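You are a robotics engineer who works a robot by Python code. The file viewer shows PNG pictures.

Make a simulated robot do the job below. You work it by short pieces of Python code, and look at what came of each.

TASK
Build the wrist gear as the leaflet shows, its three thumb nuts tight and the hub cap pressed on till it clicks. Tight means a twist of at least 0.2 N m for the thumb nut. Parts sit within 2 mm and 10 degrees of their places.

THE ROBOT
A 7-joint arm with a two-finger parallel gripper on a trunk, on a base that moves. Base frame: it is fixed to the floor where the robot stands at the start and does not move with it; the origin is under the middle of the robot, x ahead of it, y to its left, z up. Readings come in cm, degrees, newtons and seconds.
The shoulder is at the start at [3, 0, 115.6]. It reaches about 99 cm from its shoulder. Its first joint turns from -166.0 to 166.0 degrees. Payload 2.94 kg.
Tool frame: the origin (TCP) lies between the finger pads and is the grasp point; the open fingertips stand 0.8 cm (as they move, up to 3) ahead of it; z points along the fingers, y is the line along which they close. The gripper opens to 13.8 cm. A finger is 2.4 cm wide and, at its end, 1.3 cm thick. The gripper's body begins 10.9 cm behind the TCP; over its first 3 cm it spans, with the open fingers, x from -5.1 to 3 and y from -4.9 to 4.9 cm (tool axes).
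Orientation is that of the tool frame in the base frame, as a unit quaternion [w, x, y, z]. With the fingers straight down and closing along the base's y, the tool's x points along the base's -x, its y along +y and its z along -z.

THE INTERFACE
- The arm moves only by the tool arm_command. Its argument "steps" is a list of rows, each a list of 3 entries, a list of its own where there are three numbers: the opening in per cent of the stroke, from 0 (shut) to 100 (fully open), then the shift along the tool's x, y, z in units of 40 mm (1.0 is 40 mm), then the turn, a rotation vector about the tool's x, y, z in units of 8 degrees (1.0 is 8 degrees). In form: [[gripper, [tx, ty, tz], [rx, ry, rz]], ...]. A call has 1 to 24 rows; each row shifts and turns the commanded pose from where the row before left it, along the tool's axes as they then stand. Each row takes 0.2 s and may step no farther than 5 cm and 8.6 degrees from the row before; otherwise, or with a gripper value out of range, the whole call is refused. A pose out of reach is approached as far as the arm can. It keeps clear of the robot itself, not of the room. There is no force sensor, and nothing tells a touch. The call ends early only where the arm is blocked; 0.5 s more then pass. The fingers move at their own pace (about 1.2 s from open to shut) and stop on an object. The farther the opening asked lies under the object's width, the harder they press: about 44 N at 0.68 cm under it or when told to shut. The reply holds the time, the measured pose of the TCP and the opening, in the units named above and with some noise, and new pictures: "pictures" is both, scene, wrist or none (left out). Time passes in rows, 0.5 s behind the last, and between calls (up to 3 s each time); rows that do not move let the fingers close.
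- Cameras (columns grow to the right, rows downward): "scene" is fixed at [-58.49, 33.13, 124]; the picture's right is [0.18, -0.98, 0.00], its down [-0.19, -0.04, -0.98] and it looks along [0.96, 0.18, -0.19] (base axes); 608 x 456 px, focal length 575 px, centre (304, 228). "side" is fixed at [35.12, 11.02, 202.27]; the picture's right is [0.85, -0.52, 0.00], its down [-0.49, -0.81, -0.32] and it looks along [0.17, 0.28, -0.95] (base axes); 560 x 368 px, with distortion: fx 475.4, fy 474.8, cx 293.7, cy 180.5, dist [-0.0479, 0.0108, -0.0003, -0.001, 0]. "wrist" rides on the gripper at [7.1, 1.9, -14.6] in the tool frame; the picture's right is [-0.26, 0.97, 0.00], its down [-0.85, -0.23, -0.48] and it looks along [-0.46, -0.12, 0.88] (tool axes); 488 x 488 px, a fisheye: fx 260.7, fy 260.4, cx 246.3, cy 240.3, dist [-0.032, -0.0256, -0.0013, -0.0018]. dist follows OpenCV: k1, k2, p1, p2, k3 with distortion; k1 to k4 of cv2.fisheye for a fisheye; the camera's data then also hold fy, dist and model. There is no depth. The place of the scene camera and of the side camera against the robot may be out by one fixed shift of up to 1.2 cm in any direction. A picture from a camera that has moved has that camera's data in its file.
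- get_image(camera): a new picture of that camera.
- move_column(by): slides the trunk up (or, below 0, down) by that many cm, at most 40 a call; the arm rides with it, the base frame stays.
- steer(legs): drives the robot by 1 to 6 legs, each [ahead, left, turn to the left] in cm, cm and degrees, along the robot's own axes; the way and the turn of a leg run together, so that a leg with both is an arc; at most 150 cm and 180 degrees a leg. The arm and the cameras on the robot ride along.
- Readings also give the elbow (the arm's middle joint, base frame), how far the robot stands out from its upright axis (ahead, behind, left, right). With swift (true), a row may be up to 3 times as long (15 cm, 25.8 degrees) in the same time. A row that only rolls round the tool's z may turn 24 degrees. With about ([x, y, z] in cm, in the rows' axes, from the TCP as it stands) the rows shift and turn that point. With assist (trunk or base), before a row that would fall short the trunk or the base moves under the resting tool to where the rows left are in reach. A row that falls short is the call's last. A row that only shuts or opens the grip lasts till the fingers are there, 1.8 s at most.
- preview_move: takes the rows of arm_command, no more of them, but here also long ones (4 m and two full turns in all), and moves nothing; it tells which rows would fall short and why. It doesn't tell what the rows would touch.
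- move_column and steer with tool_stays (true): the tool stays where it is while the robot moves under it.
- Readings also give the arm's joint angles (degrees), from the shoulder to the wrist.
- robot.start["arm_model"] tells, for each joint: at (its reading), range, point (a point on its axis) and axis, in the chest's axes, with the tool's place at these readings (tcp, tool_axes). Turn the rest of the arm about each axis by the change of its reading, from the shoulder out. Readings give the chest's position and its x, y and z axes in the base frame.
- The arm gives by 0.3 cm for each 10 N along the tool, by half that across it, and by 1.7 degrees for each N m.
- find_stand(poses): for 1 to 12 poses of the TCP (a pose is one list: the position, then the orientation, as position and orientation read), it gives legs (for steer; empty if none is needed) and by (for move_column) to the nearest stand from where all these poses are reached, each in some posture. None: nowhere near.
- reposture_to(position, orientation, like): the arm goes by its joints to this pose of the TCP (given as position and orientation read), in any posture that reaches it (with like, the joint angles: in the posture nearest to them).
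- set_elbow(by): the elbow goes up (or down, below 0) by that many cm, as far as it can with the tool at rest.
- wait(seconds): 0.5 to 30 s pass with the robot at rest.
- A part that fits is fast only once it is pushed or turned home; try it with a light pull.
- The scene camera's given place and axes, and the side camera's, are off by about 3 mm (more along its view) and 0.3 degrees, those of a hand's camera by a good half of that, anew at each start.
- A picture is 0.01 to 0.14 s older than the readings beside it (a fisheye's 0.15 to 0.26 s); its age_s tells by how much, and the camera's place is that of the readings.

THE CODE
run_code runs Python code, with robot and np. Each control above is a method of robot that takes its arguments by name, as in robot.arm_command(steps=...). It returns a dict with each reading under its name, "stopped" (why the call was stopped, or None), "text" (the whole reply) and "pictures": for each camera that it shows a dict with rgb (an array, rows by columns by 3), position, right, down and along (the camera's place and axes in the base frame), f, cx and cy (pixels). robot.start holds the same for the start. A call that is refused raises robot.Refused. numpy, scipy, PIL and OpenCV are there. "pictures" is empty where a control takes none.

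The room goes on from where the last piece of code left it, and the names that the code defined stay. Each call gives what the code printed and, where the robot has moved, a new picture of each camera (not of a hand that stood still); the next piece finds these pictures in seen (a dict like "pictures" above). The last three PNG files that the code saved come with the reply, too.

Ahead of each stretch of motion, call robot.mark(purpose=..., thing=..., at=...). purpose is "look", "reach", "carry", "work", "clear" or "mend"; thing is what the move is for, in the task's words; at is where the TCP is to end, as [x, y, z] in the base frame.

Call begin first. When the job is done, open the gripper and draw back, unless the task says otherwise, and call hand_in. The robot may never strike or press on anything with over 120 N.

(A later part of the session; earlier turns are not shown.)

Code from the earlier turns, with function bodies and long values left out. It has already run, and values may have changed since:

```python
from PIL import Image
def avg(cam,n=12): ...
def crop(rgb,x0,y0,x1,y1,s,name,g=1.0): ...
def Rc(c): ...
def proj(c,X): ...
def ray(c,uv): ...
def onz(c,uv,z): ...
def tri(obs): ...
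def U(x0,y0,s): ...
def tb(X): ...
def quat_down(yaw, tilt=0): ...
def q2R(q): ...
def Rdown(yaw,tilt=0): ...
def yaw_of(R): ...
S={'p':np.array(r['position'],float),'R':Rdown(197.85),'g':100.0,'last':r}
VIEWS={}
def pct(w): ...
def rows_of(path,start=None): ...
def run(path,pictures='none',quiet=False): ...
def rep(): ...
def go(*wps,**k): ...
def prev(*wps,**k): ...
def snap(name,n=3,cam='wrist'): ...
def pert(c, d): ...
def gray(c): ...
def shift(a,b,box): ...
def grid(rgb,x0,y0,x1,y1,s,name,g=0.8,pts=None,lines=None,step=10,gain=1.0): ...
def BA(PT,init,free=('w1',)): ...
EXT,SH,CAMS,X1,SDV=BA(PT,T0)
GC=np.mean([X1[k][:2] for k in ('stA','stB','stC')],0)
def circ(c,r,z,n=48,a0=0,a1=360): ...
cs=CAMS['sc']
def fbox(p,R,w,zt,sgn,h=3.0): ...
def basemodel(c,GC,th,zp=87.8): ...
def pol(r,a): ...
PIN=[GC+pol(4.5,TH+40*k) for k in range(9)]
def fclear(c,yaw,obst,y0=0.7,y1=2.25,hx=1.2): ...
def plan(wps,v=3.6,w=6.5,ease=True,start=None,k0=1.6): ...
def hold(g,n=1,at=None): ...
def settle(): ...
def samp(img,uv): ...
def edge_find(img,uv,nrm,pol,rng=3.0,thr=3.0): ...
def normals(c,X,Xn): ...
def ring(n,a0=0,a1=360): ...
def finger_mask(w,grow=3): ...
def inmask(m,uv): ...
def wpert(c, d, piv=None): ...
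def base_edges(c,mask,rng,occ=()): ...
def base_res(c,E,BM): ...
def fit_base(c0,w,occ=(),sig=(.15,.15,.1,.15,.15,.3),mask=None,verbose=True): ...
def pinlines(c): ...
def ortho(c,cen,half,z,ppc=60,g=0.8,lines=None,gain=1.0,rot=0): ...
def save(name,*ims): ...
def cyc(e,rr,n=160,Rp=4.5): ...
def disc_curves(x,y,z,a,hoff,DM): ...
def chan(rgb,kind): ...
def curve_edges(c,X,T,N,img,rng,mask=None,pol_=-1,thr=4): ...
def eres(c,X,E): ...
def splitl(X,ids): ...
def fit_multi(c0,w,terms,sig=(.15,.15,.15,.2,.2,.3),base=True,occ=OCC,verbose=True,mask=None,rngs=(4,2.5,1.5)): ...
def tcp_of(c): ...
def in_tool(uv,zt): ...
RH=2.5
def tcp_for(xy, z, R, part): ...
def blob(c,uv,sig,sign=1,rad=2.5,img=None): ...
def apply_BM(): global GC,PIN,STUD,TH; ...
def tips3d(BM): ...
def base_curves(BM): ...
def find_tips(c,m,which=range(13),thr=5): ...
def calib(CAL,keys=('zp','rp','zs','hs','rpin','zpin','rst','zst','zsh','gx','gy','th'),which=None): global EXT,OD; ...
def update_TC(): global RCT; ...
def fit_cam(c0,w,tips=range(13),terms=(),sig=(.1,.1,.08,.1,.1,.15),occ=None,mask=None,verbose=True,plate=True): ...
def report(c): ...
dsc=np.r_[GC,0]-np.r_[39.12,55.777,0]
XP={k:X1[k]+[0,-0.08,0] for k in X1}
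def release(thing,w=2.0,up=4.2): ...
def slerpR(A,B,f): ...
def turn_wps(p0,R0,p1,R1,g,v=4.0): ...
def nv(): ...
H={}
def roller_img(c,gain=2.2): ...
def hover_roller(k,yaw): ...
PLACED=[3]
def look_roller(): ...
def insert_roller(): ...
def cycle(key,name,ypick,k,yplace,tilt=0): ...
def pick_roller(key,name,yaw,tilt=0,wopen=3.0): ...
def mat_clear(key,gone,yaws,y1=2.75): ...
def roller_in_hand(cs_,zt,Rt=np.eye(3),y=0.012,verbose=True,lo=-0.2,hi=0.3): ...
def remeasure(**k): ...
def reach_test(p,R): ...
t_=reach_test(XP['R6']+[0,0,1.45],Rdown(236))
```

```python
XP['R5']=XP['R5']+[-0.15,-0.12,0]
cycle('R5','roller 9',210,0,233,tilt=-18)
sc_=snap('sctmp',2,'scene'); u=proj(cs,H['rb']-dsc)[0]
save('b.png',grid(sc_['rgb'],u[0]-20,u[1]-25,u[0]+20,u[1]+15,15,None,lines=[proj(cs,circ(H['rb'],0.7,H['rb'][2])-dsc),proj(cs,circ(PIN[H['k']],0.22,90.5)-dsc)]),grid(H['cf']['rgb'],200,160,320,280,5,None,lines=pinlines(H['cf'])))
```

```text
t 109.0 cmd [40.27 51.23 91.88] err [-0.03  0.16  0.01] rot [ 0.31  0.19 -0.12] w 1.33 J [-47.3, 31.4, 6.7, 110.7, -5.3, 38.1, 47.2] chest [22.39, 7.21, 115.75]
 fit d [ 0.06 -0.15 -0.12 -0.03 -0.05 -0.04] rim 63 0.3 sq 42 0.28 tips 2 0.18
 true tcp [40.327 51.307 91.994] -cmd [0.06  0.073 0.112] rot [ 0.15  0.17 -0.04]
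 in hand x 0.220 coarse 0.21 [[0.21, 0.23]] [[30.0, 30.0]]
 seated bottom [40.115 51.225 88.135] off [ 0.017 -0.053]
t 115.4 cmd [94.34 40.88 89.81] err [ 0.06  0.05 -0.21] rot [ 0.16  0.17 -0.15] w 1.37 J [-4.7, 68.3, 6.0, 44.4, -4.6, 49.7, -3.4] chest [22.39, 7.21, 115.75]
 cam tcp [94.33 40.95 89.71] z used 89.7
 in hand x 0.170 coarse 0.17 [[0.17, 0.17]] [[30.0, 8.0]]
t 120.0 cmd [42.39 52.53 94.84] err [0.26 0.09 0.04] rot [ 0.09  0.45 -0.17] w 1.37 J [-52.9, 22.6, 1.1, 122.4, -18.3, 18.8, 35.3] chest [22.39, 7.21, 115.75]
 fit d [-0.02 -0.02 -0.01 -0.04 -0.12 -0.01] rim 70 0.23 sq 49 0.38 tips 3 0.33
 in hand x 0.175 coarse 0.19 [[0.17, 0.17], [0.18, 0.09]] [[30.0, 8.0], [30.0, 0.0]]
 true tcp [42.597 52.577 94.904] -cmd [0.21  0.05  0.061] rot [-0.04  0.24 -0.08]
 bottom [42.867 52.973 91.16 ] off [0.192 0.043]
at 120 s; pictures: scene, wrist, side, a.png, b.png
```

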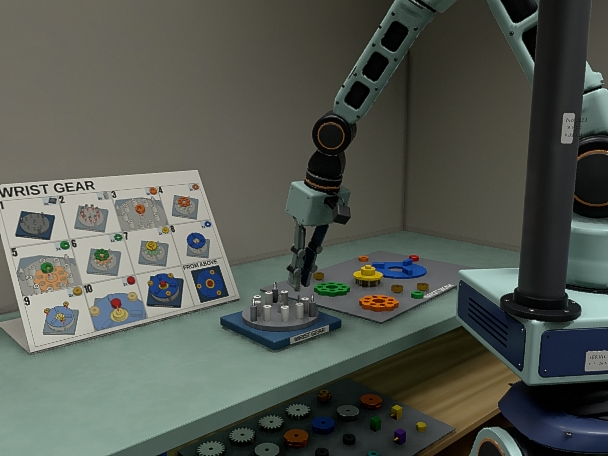

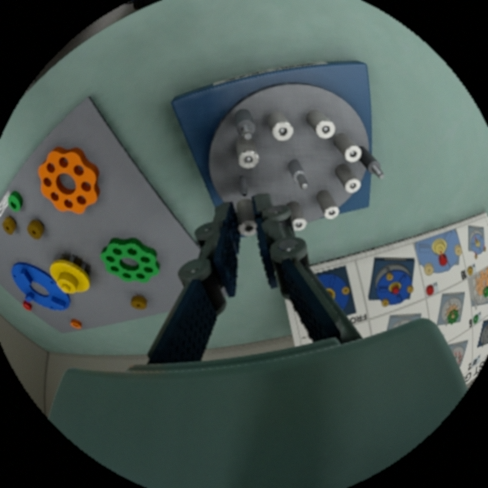

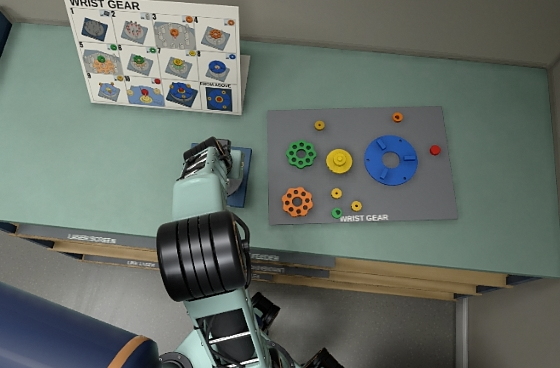

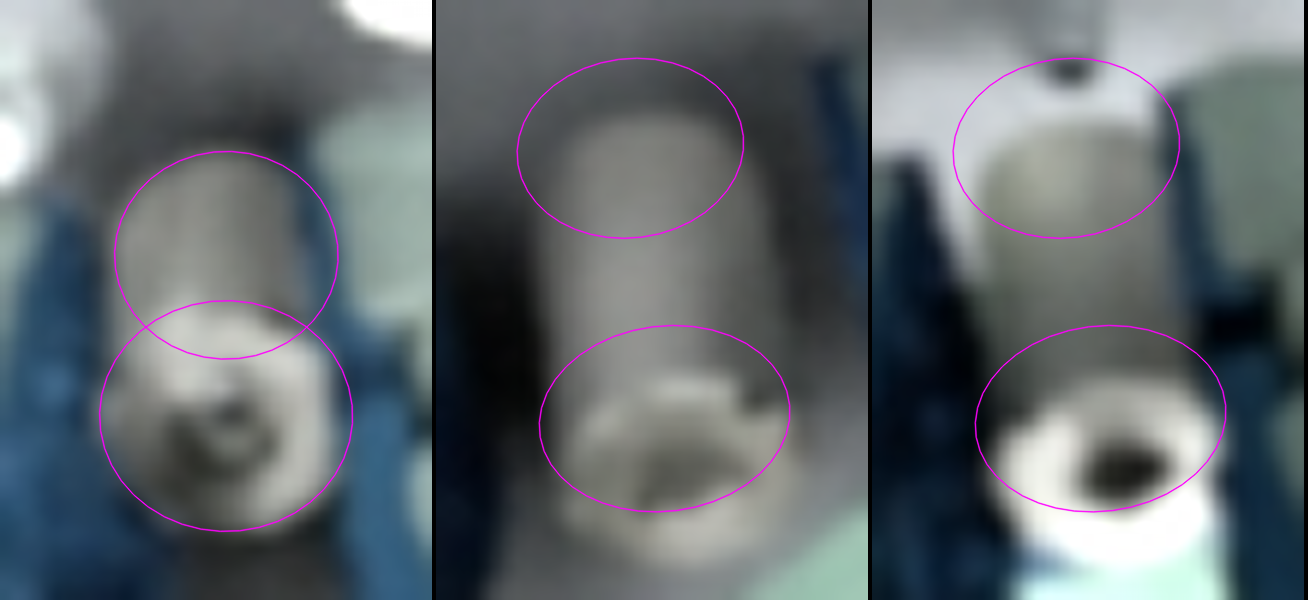

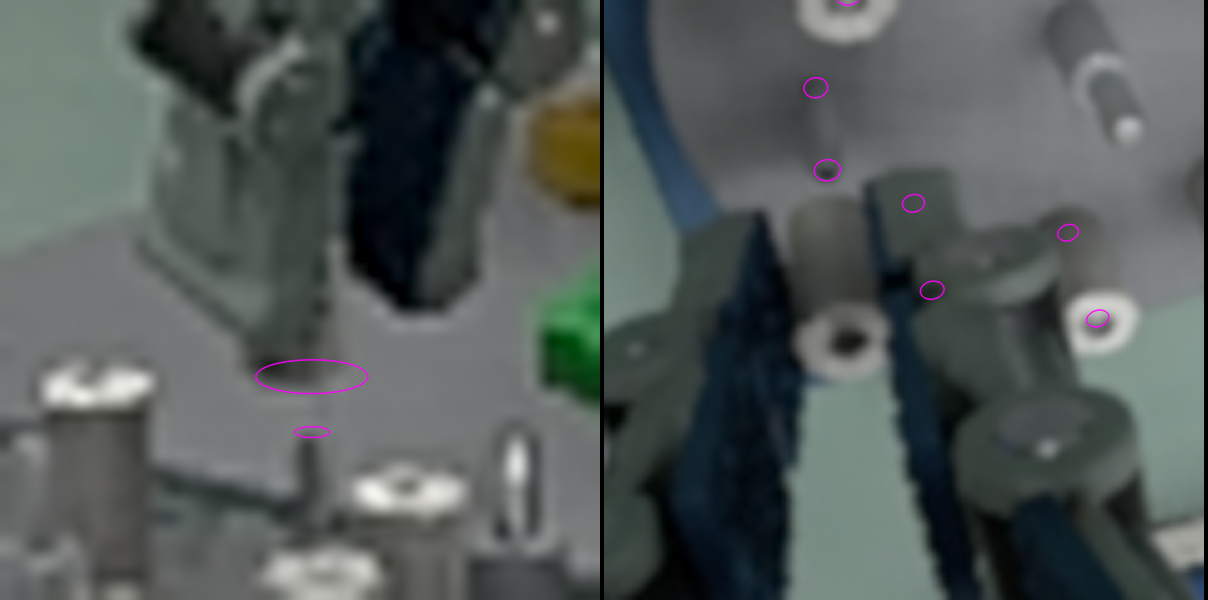

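```python
remeasure(lo=-0.45,hi=0.0)
sc_=snap('sctmp',6,'scene'); u=proj(cs,H['rb']-dsc)[0]
L=[proj(cs,circ(H['rb'],0.7,H['rb'][2])-dsc),proj(cs,circ(PIN[0],0.22,90.5)-dsc)]+[proj(cs,circ(PIN[i],0.7,90.58)-dsc) for i in (8,7,1)]
save('b.png',grid(sc_['rgb'],u[0]-14,u[1]-14,u[0]+14,u[1]+16,25,None,g=1,gain=1.8),grid(sc_['rgb'],u[0]-14,u[1]-14,u[0]+14,u[1]+16,25,None,g=1,gain=1.8,lines=L))
```

```text
in hand x -0.272 coarse -0.28 [[-0.27, -0.28], [-0.24, -0.3]] [[22.0, 24.0], [30.0, 30.0]]
[43.13675984 53.32912617 91.15872005] [0.46146133 0.39952435]
at 120 s; pictures: a.png, b.png
```

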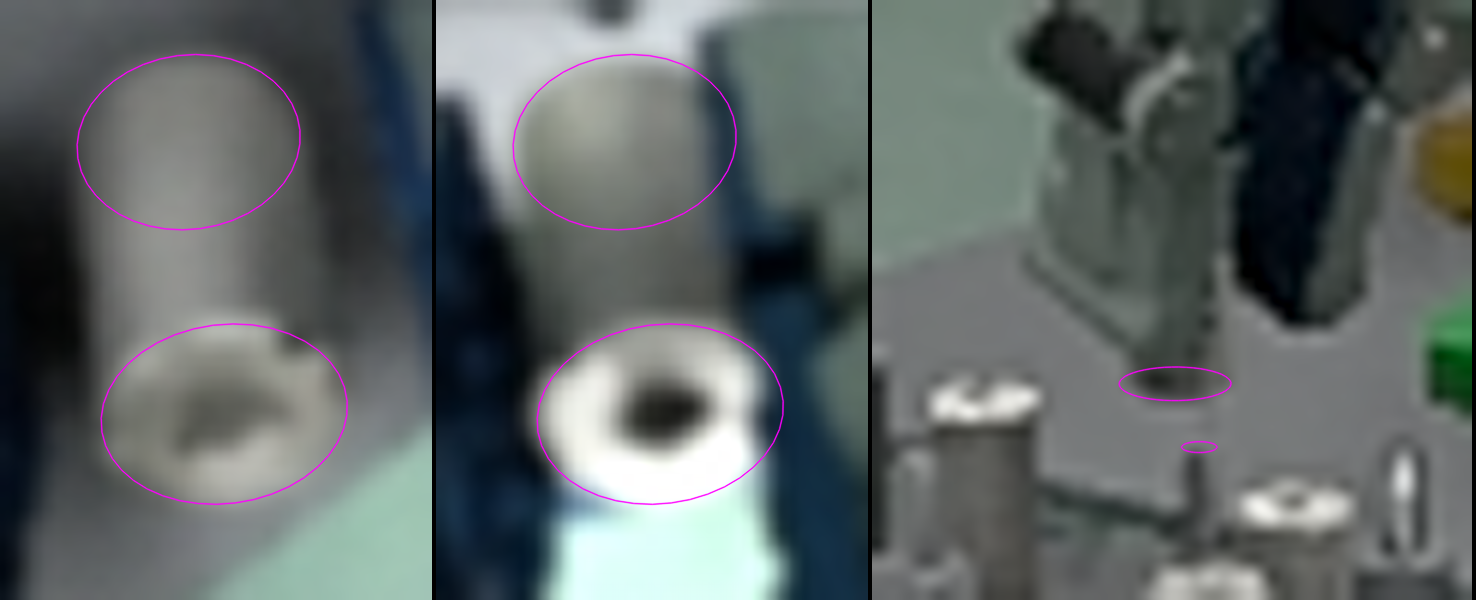

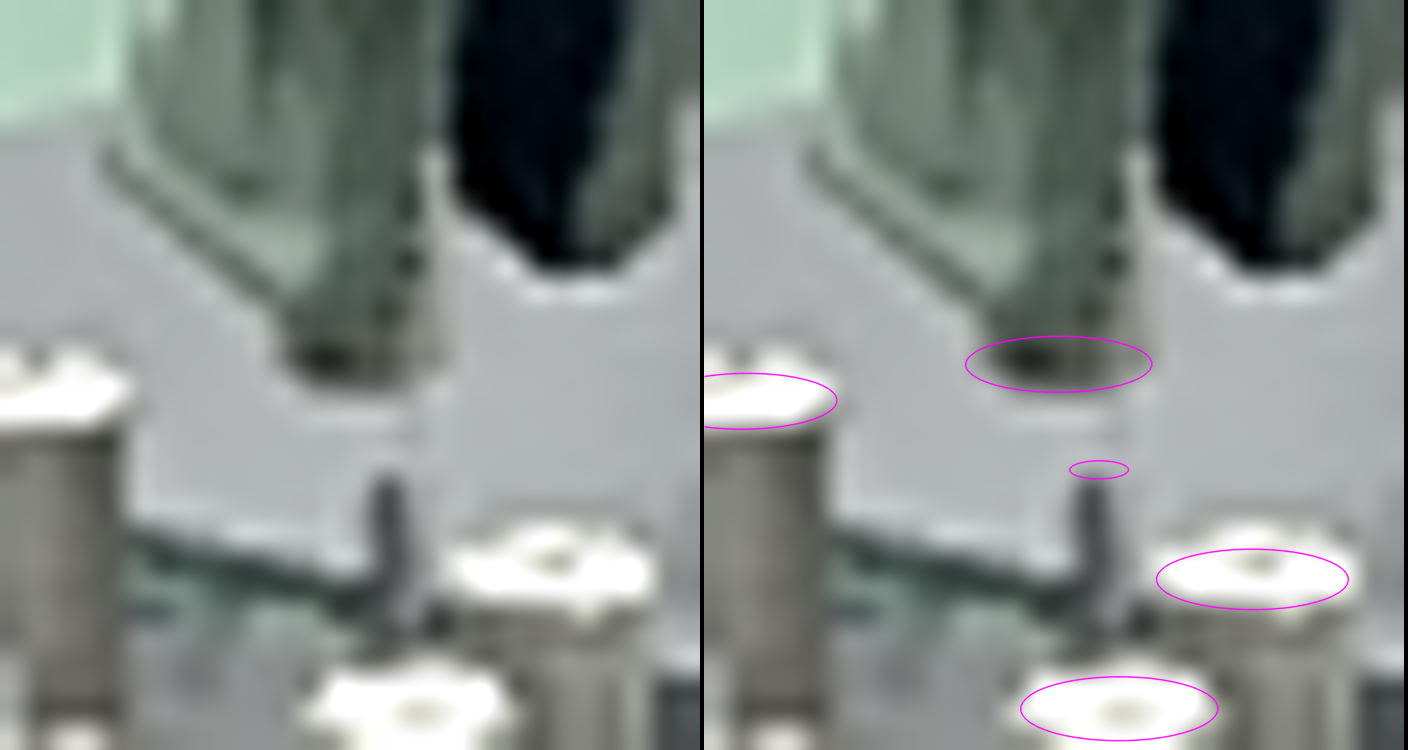

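```python
k=0; off=np.array([0.45,0.375]); dz=H['rb'][2]-88.08; p=S['p']+np.r_[-off,0]; R,g=S['R'],S['g']
run([(p-[0,0,z],R,g) for z in [0.05,0.2,0.5,0.9,1.5,2.2,dz-0.3,dz]],quiet=True); settle(); rep()
c=snap(nv(),3); cf=fit_cam(pert(c,EXT),1.4,tips=[9,10,11,12],occ=[(q,0.7) for q in PIN])
p_,R_=report(cf); RT=roller_in_hand([cf],H['zt'],H['Rt'],lo=-0.5,hi=0); rb=p_+R_@(RT+RH*H['Rt'][:,2]); print(' seated bottom',rb.round(3),'off',(rb[:2]-PIN[k]).round(3))
save('a.png',roller_img(cf))
OCC=[(q,0.7) for q in PIN]
FIT={}
for v,d in VIEWS.items():
    if v.startswith('w') and v not in('w0','w1') and np.linalg.norm(d['cmd'][0][:2]-GC)<8:
        FIT[v]=fit_cam(pert(d,EXT),1.4,tips=[9,10,11,12],verbose=False)
m=finger_mask(1.4,1); ims=[];names=[]
for v,c in FIT.items():
    if not inmask(m,proj(c,np.r_[GC,89.9]))[0]: ims.append(ortho(c,GC,1.3,89.9,110,g=1,gain=1.3)); names.append((v,(c['position']-np.r_[GC,89.9]).round(1).tolist()))
print(names)
n=5; ims+=[ims[0]*0]*(-len(ims)%n); Image.fromarray(np.concatenate([np.concatenate(ims[i:i+n],1) for i in range(0,len(ims),n)],0)).save('b.png')
```

```text
t 122.3 cmd [41.94 52.15 91.76] err [-0.03  0.38  0.69] rot [ 0.64  0.07 -0.01] w 1.37 J [-56.8, 25.5, -2.3, 123.9, -20.4, 13.9, 38.9] chest [22.3, 7.05, 115.54]
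 fit d [ 0.09  0.06 -0.08 -0.   -0.16  0.1 ] rim 65 0.18 sq 44 0.27 tips 1 0.14
 true tcp [41.95  52.456 92.531] -cmd [0.013 0.304 0.767] rot [ 0.54 -0.17  0.05]
 in hand x -0.137 coarse -0.14 [[-0.09, -0.14]] [[3.0, 13.0]]
 seated bottom [42.433 53.139 88.796] off [-0.242  0.21 ]
[('w4', [-5.1, -0.8, 19.6]), ('w5', [-4.7, -0.7, 19.4]), ('w6', [-4.6, -0.6, 16.7]), ('w12', [1.6, -5.8, 19.5]), ('w13', [1.4, -6.2, 16.6]), ('w15', [-6.2, -5.3, 19.8]), ('w16', [-6.3, -5.4, 16.8]), ('w21', [7.7, -2.1, 19.9]), ('w22', [8.0, -2.3, 16.7]), ('w27', [-5.8, -5.8, 19.6]), ('w28', [-5.8, -6.0, 16.6]), ('w30', [-4.7, -10.8, 16.6]), ('w31', [-5.4, -11.1, 14.1])]
at 122 s; pictures: scene, wrist, side, a.png, b.png
```

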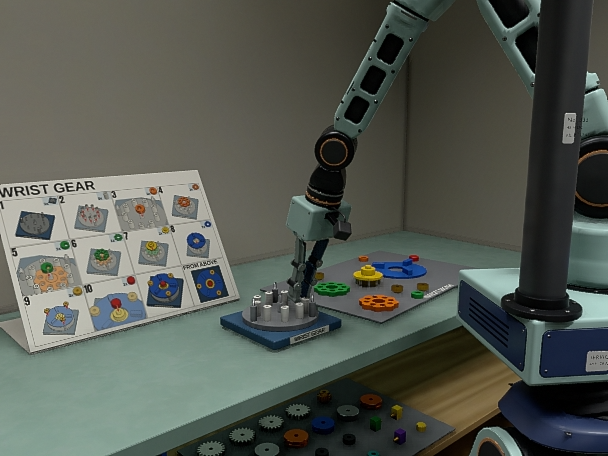

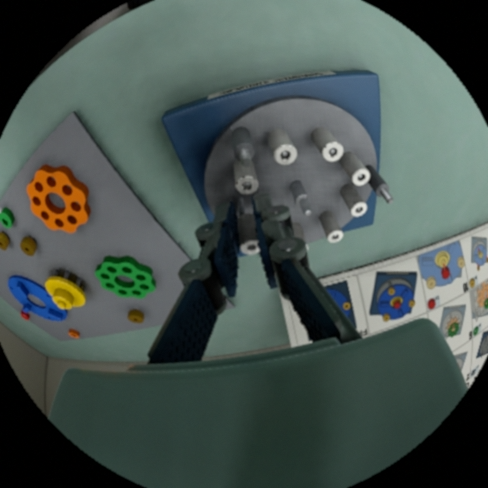

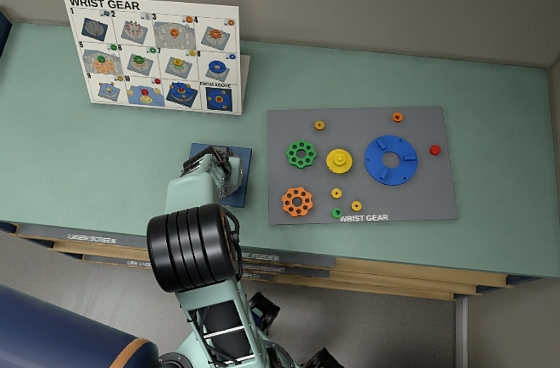

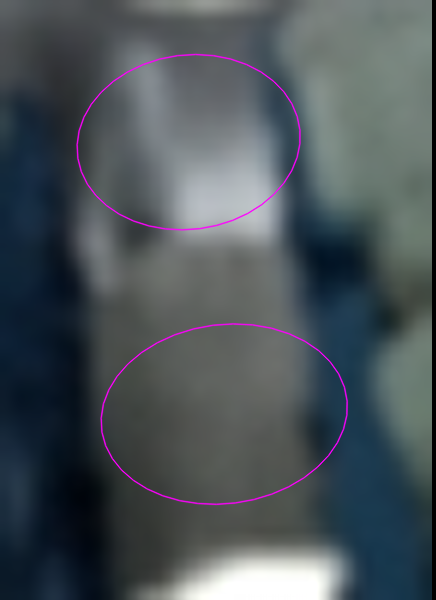

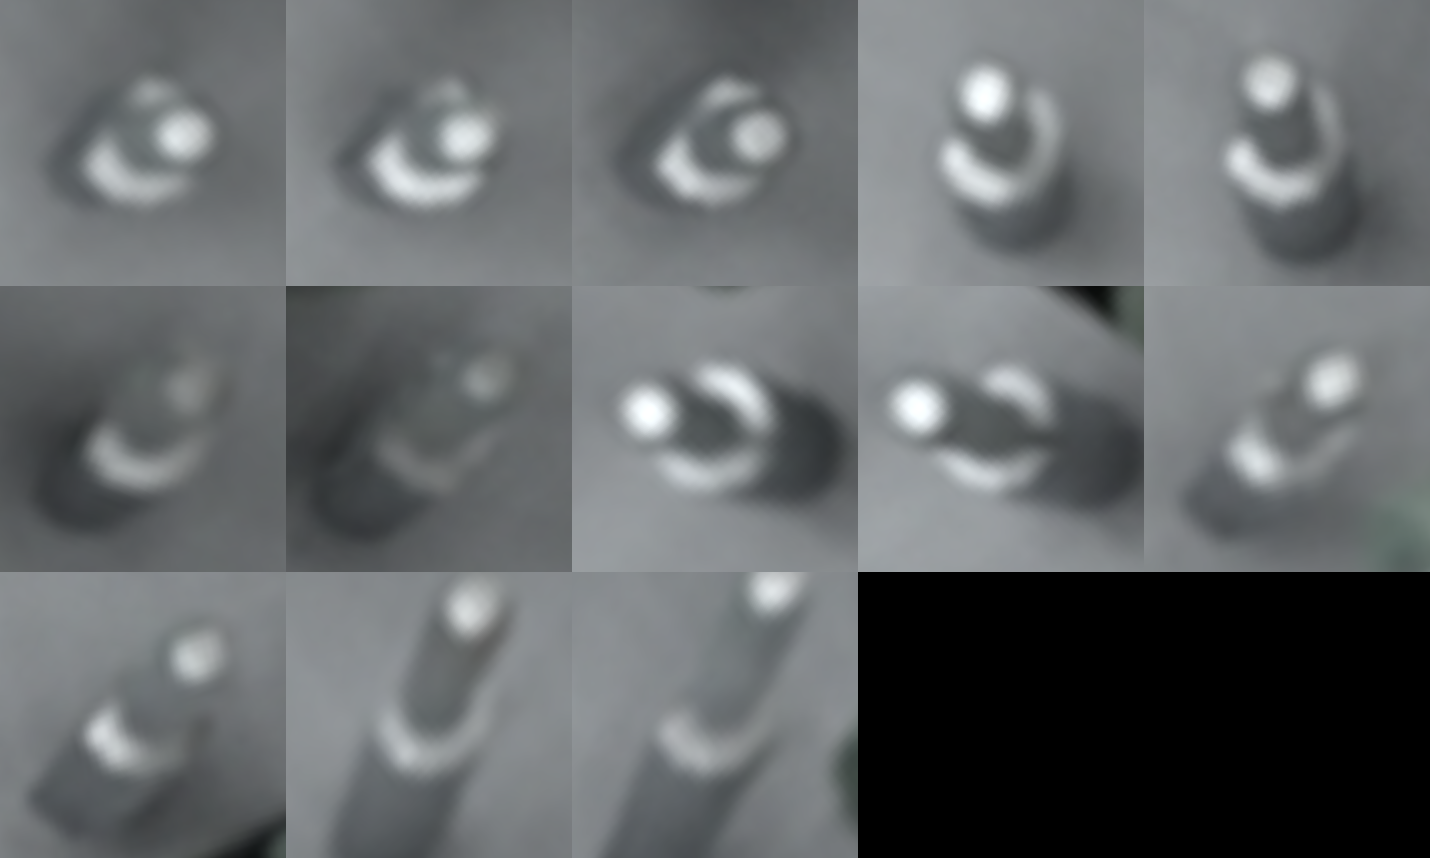

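```python
sc_=snap('sctmp',4,'scene'); u=proj(cs,np.r_[PIN[0],90.5]-dsc)[0]
save('a.png',grid(cf['rgb'],215,170,285,270,9,None,g=1,gain=1.8,lines=[proj(cf,circ(PIN[0],0.22,z)) for z in (88.06,90.55)]+[proj(cf,circ(PIN[0],0.7,z)) for z in (90.55,93.05)]),
 grid(sc_['rgb'],u[0]-18,u[1]-28,u[0]+18,u[1]+16,20,None,g=1,gain=1.8,lines=[proj(cs,circ(PIN[0],0.7,90.55)-dsc)]))
```

```text
at 122 s; pictures: a.png
```

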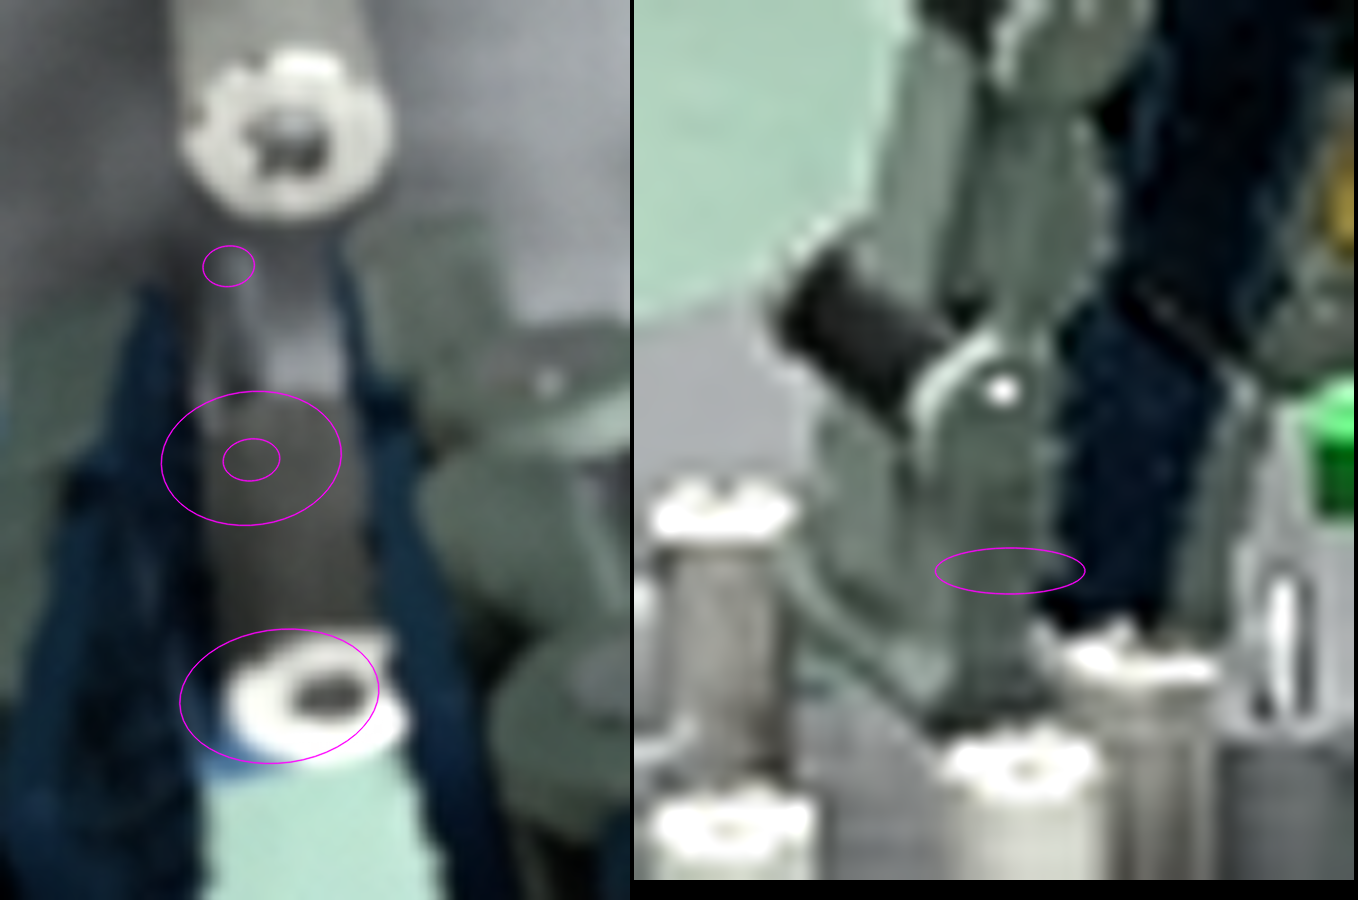

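```python
p_,R_=tcp_of(cf); topw=onz(cf,[250.1,247.4],93.05)[0]; print(topw[:2]-PIN[0],R_.T@(topw-p_))
H['zt']=R_.T@(topw-p_); H['zt'][1]=0
robot.mark(purpose='mend',thing='roller 9',at=[float(v) for v in S['p']+[0,0,1.25]])
go((S['p']+[0.08,-0.06,1.25],S['R'],S['g'],0.6),quiet=True); settle(); rep()
c=snap(nv(),4); cf=fit_cam(pert(c,EXT),1.4,tips=[9,10,11,12]); p_,R_=report(cf)
RT=roller_in_hand([cf],H['zt'],H['Rt'],lo=-0.15,hi=0.15); H['RT']=RT; rb=p_+R_@(RT+RH*H['Rt'][:,2]); H['rb']=rb; print(' bottom',rb.round(3),'off',(rb[:2]-PIN[0]).round(3))
save('a.png',roller_img(cf,1.8),grid(cf['rgb'],215,170,285,270,6,None,g=1,gain=1.8,lines=[proj(cf,circ(PIN[0],0.22,z)) for z in (88.06,90.55)]))
```

```text
[-0.15229894  0.20998245] [-1.00947848 -0.04541097 -0.20903532]
t 123.9 cmd [42.02 52.09 93.01] err [ 0.06  0.27 -0.03] rot [-0.03  0.39 -0.08] w 1.37 J [-55.4, 24.7, -1.0, 123.8, -19.7, 15.5, 37.8] chest [22.28, 7.15, 115.61]
 fit d [ 0.04  0.08  0.01  0.   -0.18 -0.03] rim 63 0.18 sq 44 0.26 tips 3 0.61
 true tcp [42.02  52.219 92.972] -cmd [ 0.003  0.126 -0.042] rot [-0.02  0.27 -0.13]
 in hand x -0.051 coarse -0.05 [[-0.05, -0.06]] [[30.0, 11.0]]
 bottom [42.572 52.98  90.98 ] off [-0.103  0.051]
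at 124 s; pictures: scene, wrist, side, a.png
```

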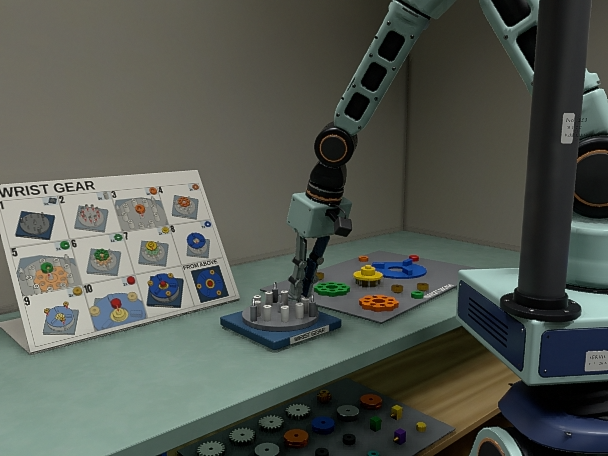

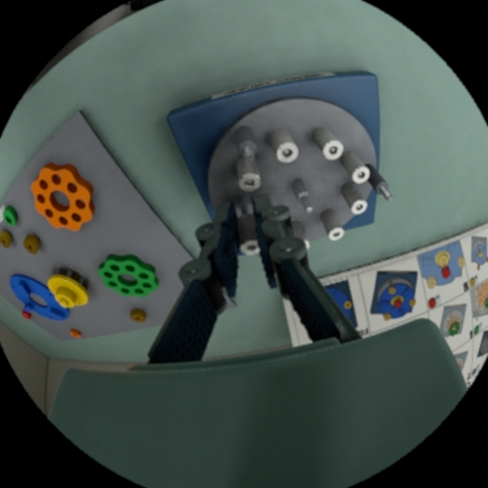

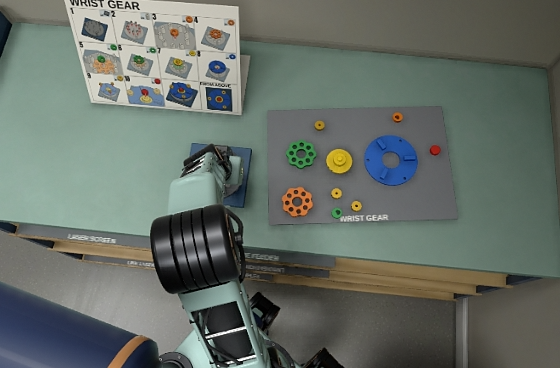

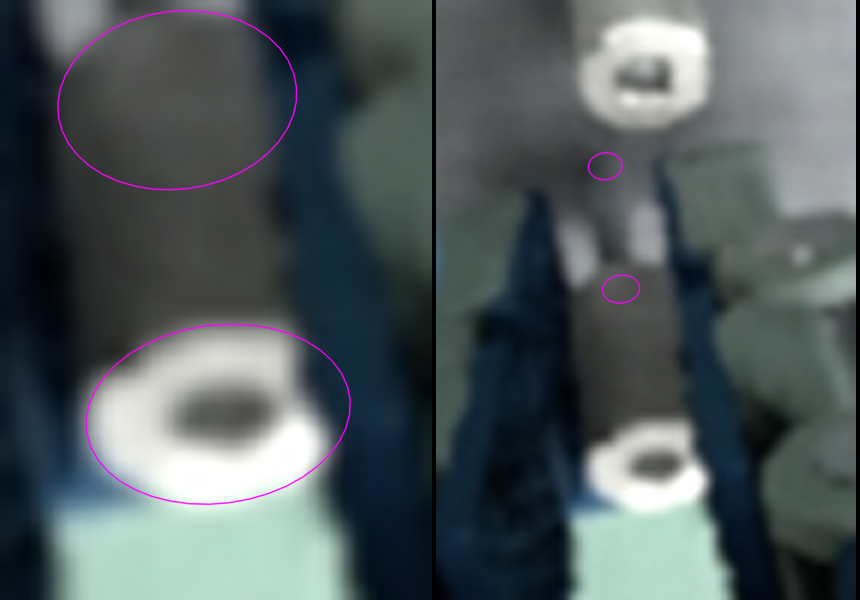

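```python
p=S['p']+[0.10,-0.05,0]; R,g=S['R'],S['g']
run([(p-[0,0,z],R,g) for z in [0.05,0.2,0.45,0.7,0.95]],quiet=True); settle(); rep()
c=snap(nv(),4); cf=fit_cam(pert(c,EXT),1.4,tips=[9,10,11,12]); p_,R_=report(cf)
RT=roller_in_hand([cf],H['zt'],H['Rt'],lo=-0.25,hi=0.15); rb=p_+R_@(RT+RH*H['Rt'][:,2]); print(' bottom',rb.round(3),'off',(rb[:2]-PIN[0]).round(3))
save('a.png',roller_img(cf,1.8),grid(cf['rgb'],215,170,285,270,6,None,g=1,gain=1.8,lines=[proj(cf,circ(PIN[0],0.22,z)) for z in (88.06,90.55)]))
```

```text
t 125.6 cmd [42.12 52.04 92.06] err [-0.05  0.23  0.39] rot [ 0.35  0.18 -0.13] w 1.37 J [-56.0, 25.3, -1.8, 124.2, -20.2, 14.2, 38.3] chest [22.17, 7.05, 115.58]
 fit d [ 0.06  0.03 -0.04  0.02 -0.1   0.05] rim 62 0.25 sq 44 0.34 tips 3 0.34
 true tcp [42.116 52.133 92.523] -cmd [-0.001  0.09   0.46 ] rot [ 0.31  0.08 -0.01]
 in hand x -0.031 coarse -0.04 [[-0.03, -0.08]] [[30.0, 5.0]]
 bottom [42.662 52.891 90.537] off [-0.014 -0.039]
at 126 s; pictures: scene, wrist, side, a.png
```

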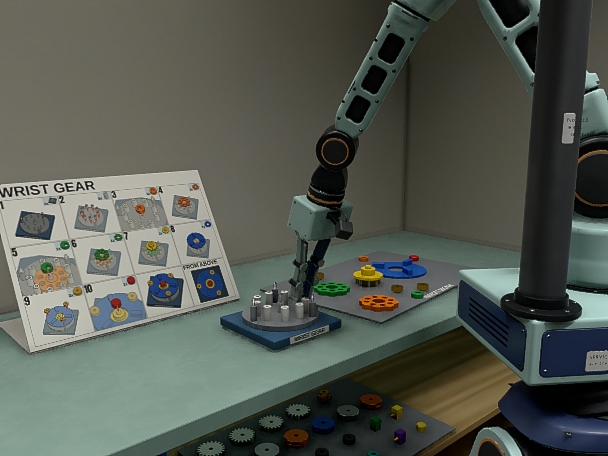

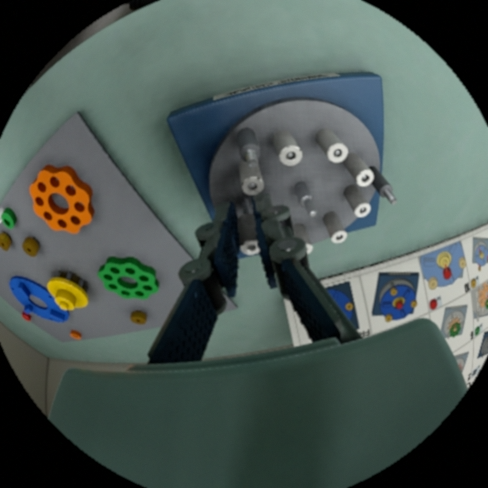

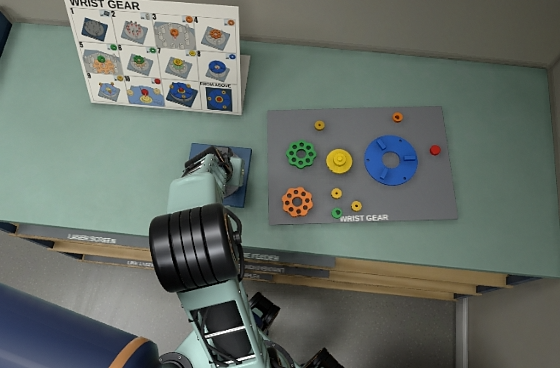

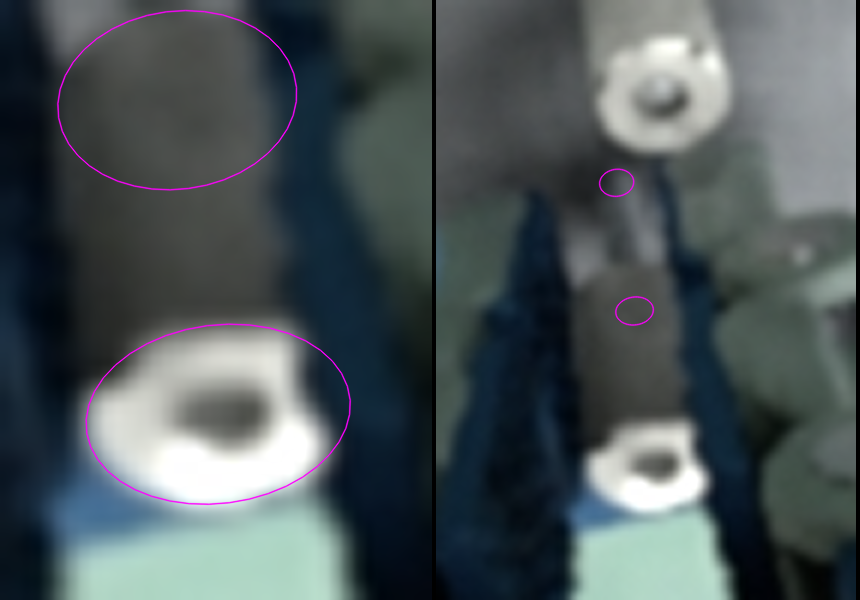

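```python
print(list(VIEWS)[-8:])
c30=FIT['w30']; c32=fit_cam(pert(VIEWS['w32'],EXT),1.4,tips=[9,10,11,12]); c33=cf
def pl(c): return [proj(c,circ(PIN[0],0.24,z)) for z in (88.06,90.55)]+[proj(c,circ(PIN[8],0.7,90.62))]
save('a.png',*[grid(c['rgb'],228,168,268,260,11,None,g=0.8,gain=1.7,lines=pl(c)) for c in (c30,c32,c33)])
sc_=snap('sctmp',4,'scene'); sd_=snap('sdtmp',3,'side'); u=proj(cs,np.r_[PIN[0],90.5]-dsc)[0]
L=[proj(cs,circ(PIN[0],0.7,z)-dsc) for z in (90.55,93.05)]+[proj(cs,fbox(p_,R_,1.37,2.8,s_)-dsc) for s_ in (1,-1)]
save('b.png',grid(sc_['rgb'],u[0]-22,u[1]-30,u[0]+24,u[1]+20,15,None,g=0.8,gain=1.5),grid(sc_['rgb'],u[0]-22,u[1]-30,u[0]+24,u[1]+20,15,None,g=0.8,gain=1.5,lines=L))
```

```text
['w26', 'w27', 'w28', 'w29', 'w30', 'w31', 'w32', 'w33']
 fit d [ 0.04  0.08  0.01  0.   -0.18 -0.03] rim 63 0.18 sq 44 0.26 tips 3 0.61
at 126 s; pictures: a.png, b.png
```

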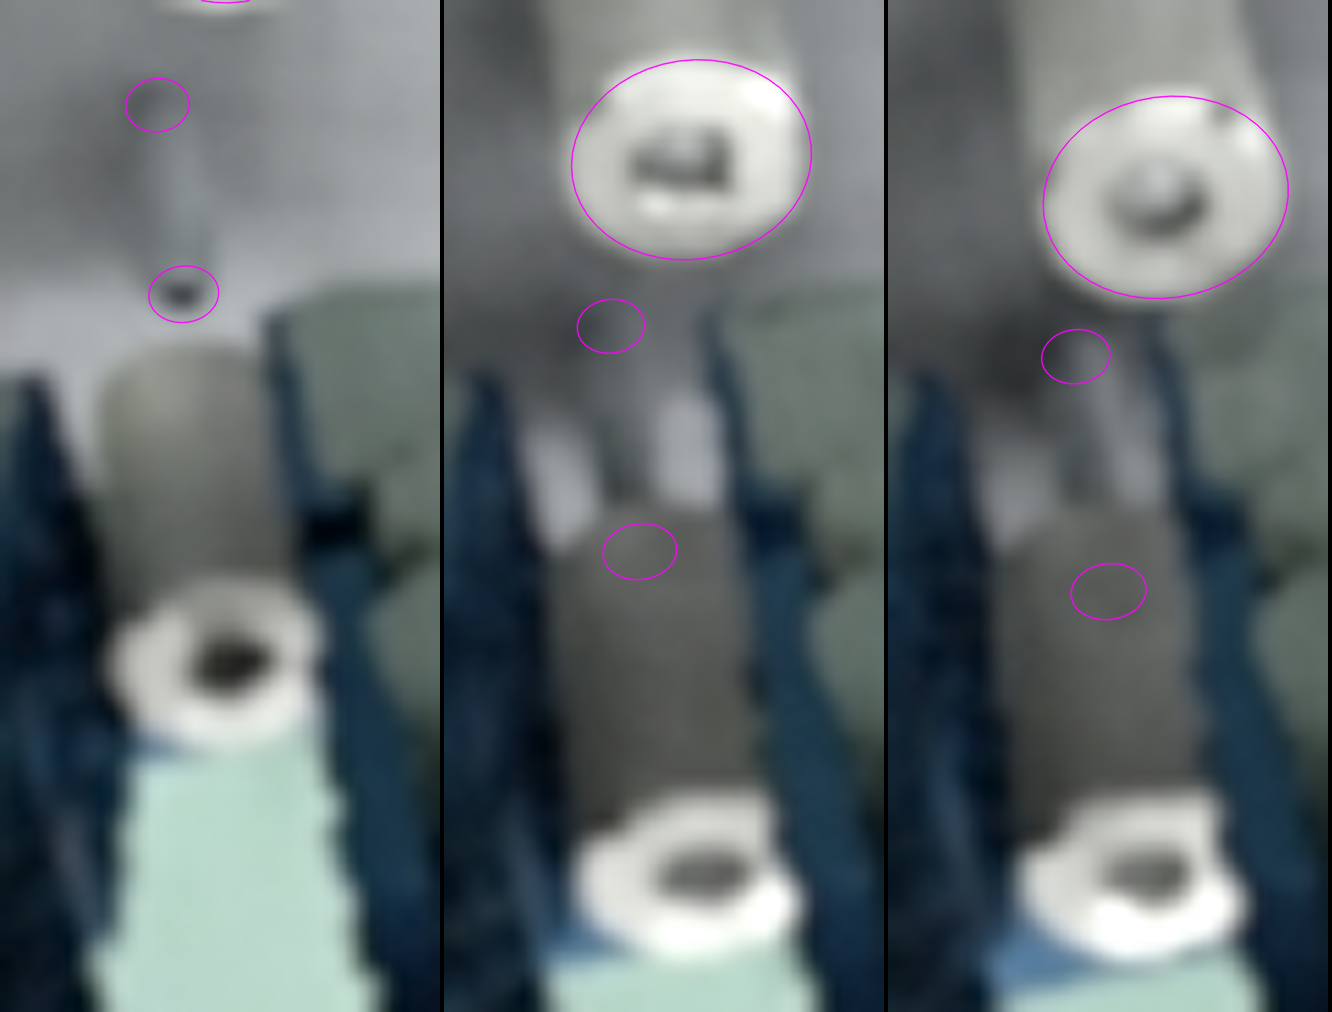

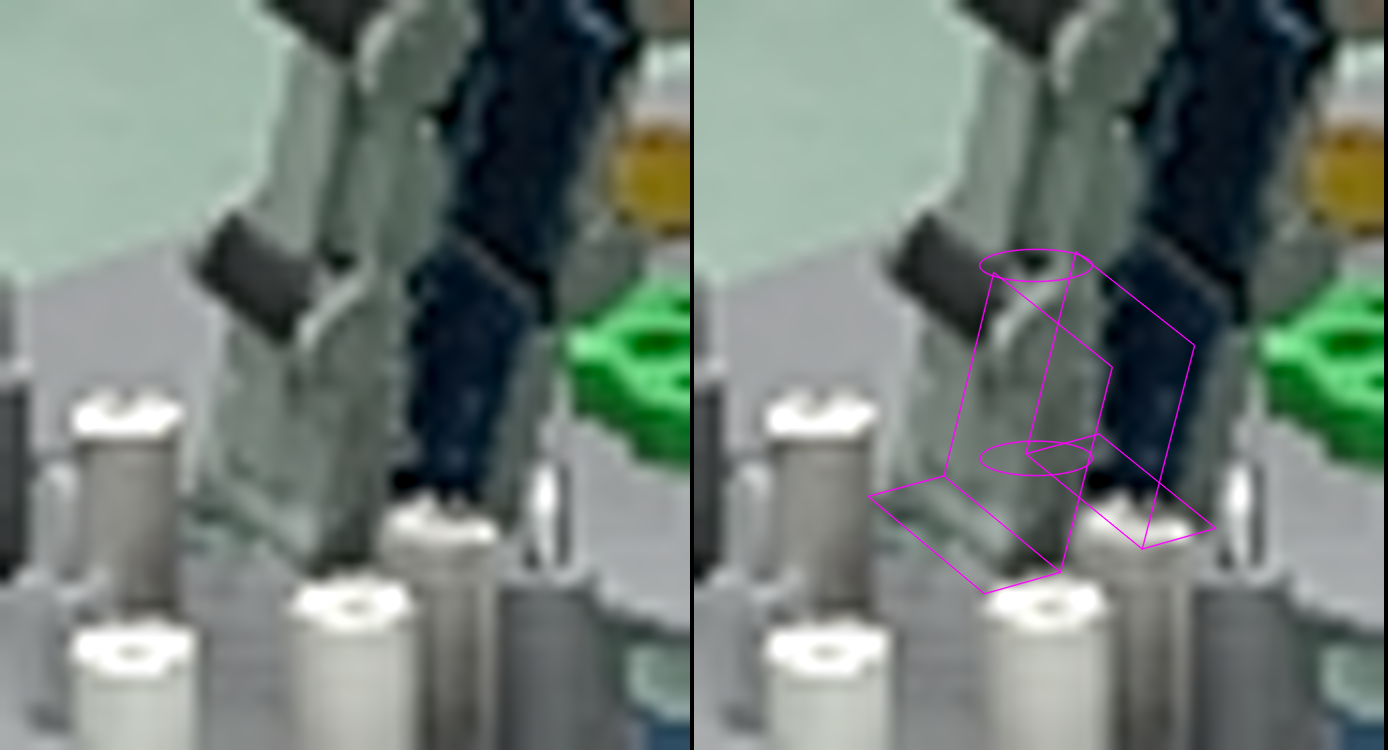

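```python
ex=np.r_[pol(1,233),0]; ey=np.cross([0,0,-1.],ex)
p=S['p'].copy(); R,g=S['R'],S['g']
run([(p+[0,0,0.18]-ex*a-ey*0.03,R,g) for a in (0.07,0.14,0.21)],quiet=True); settle(); rep()
c=snap(nv(),4); cf=fit_cam(pert(c,EXT),1.4,tips=[9,10,11,12]); p_,R_=report(cf)
rb=p_+R_@(H['RT']+RH*H['Rt'][:,2]); print(' bottom',rb.round(3),'off',(rb[:2]-PIN[0]).round(3))
save('a.png',grid(cf['rgb'],228,168,268,260,7,None,g=0.8,gain=1.7,lines=pl(cf)))
```

```text
t 126.9 cmd [42.27 52.19 92.24] err [-0.02  0.18 -0.  ] rot [-0.09  0.46  0.08] w 1.37 J [-55.0, 25.8, -1.1, 123.6, -19.8, 14.5, 37.6] chest [22.37, 7.26, 115.56]
 fit d [ 0.06  0.04 -0.03 -0.04 -0.07  0.12] rim 61 0.28 sq 44 0.35 tips 2 0.48
 true tcp [42.278 52.267 92.249] -cmd [0.01  0.074 0.005] rot [-0.05  0.32  0.11]
 bottom [42.825 53.029 90.255] off [0.15  0.099]
at 127 s; pictures: scene, wrist, side, a.png
```

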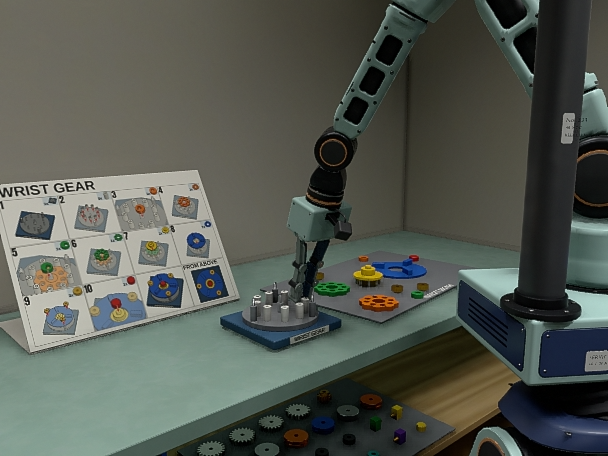

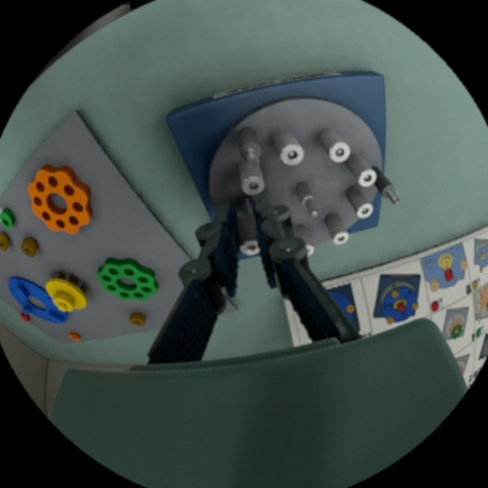

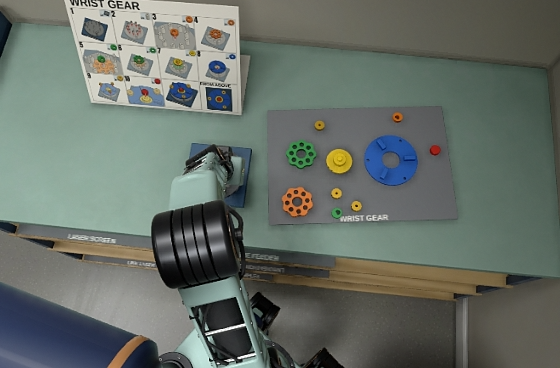

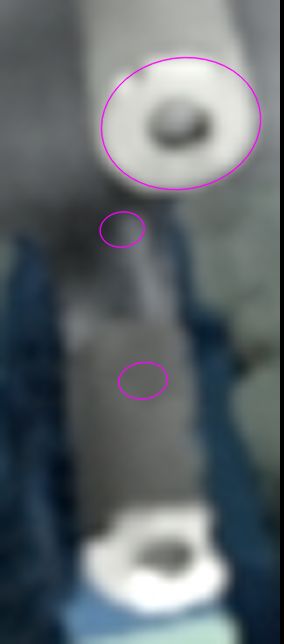

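```python
go((S['p']+[0,0,-0.55],S['R'],S['g'],0.3),quiet=True); rep()
assert abs(S['last']['position'][2]-S['p'][2])<0.25
PLACED.append(0)
release('roller 9',w=2.0,up=4.4); rep()
ims=[];nm=[]
for v,d in VIEWS.items():
    if v.startswith('w') and v not in('w0','w1'):
        c=pert(d,EXT); dist=np.linalg.norm(c['position']-XP['oe']); uv=proj(c,XP['oe'])
        if dist<34 and not inmask(finger_mask(1.4,0),uv)[0]: ims.append(ortho(c,XP['oe'],1.9,86.87,90)); nm.append((v,round(dist,1)))
print(nm); save('a.png',*ims[:4],ortho(CAMS['sd'],X1['oe'],1.9,86.87,90))
```

```text
t 128.1 cmd [42.27 52.19 91.69] err [-0.06  0.18 -0.  ] rot [-0.03  0.39 -0.08] w 1.37 J [-55.5, 26.6, -1.6, 123.6, -20.0, 13.9, 38.0] chest [22.37, 7.24, 115.56]
t 130.0 cmd [42.27 52.19 96.09] err [-0.06  0.25 -0.06] rot [-0.02 -0.13 -0.1 ] w 2.0 J [-53.7, 20.9, 0.8, 122.7, -18.2, 20.3, 35.5] chest [22.4, 7.27, 115.56]
[('w11', np.float64(24.8)), ('w14', np.float64(24.0)), ('w26', np.float64(27.9)), ('w29', np.float64(17.0))]
at 130 s; pictures: scene, wrist, side, a.png
```

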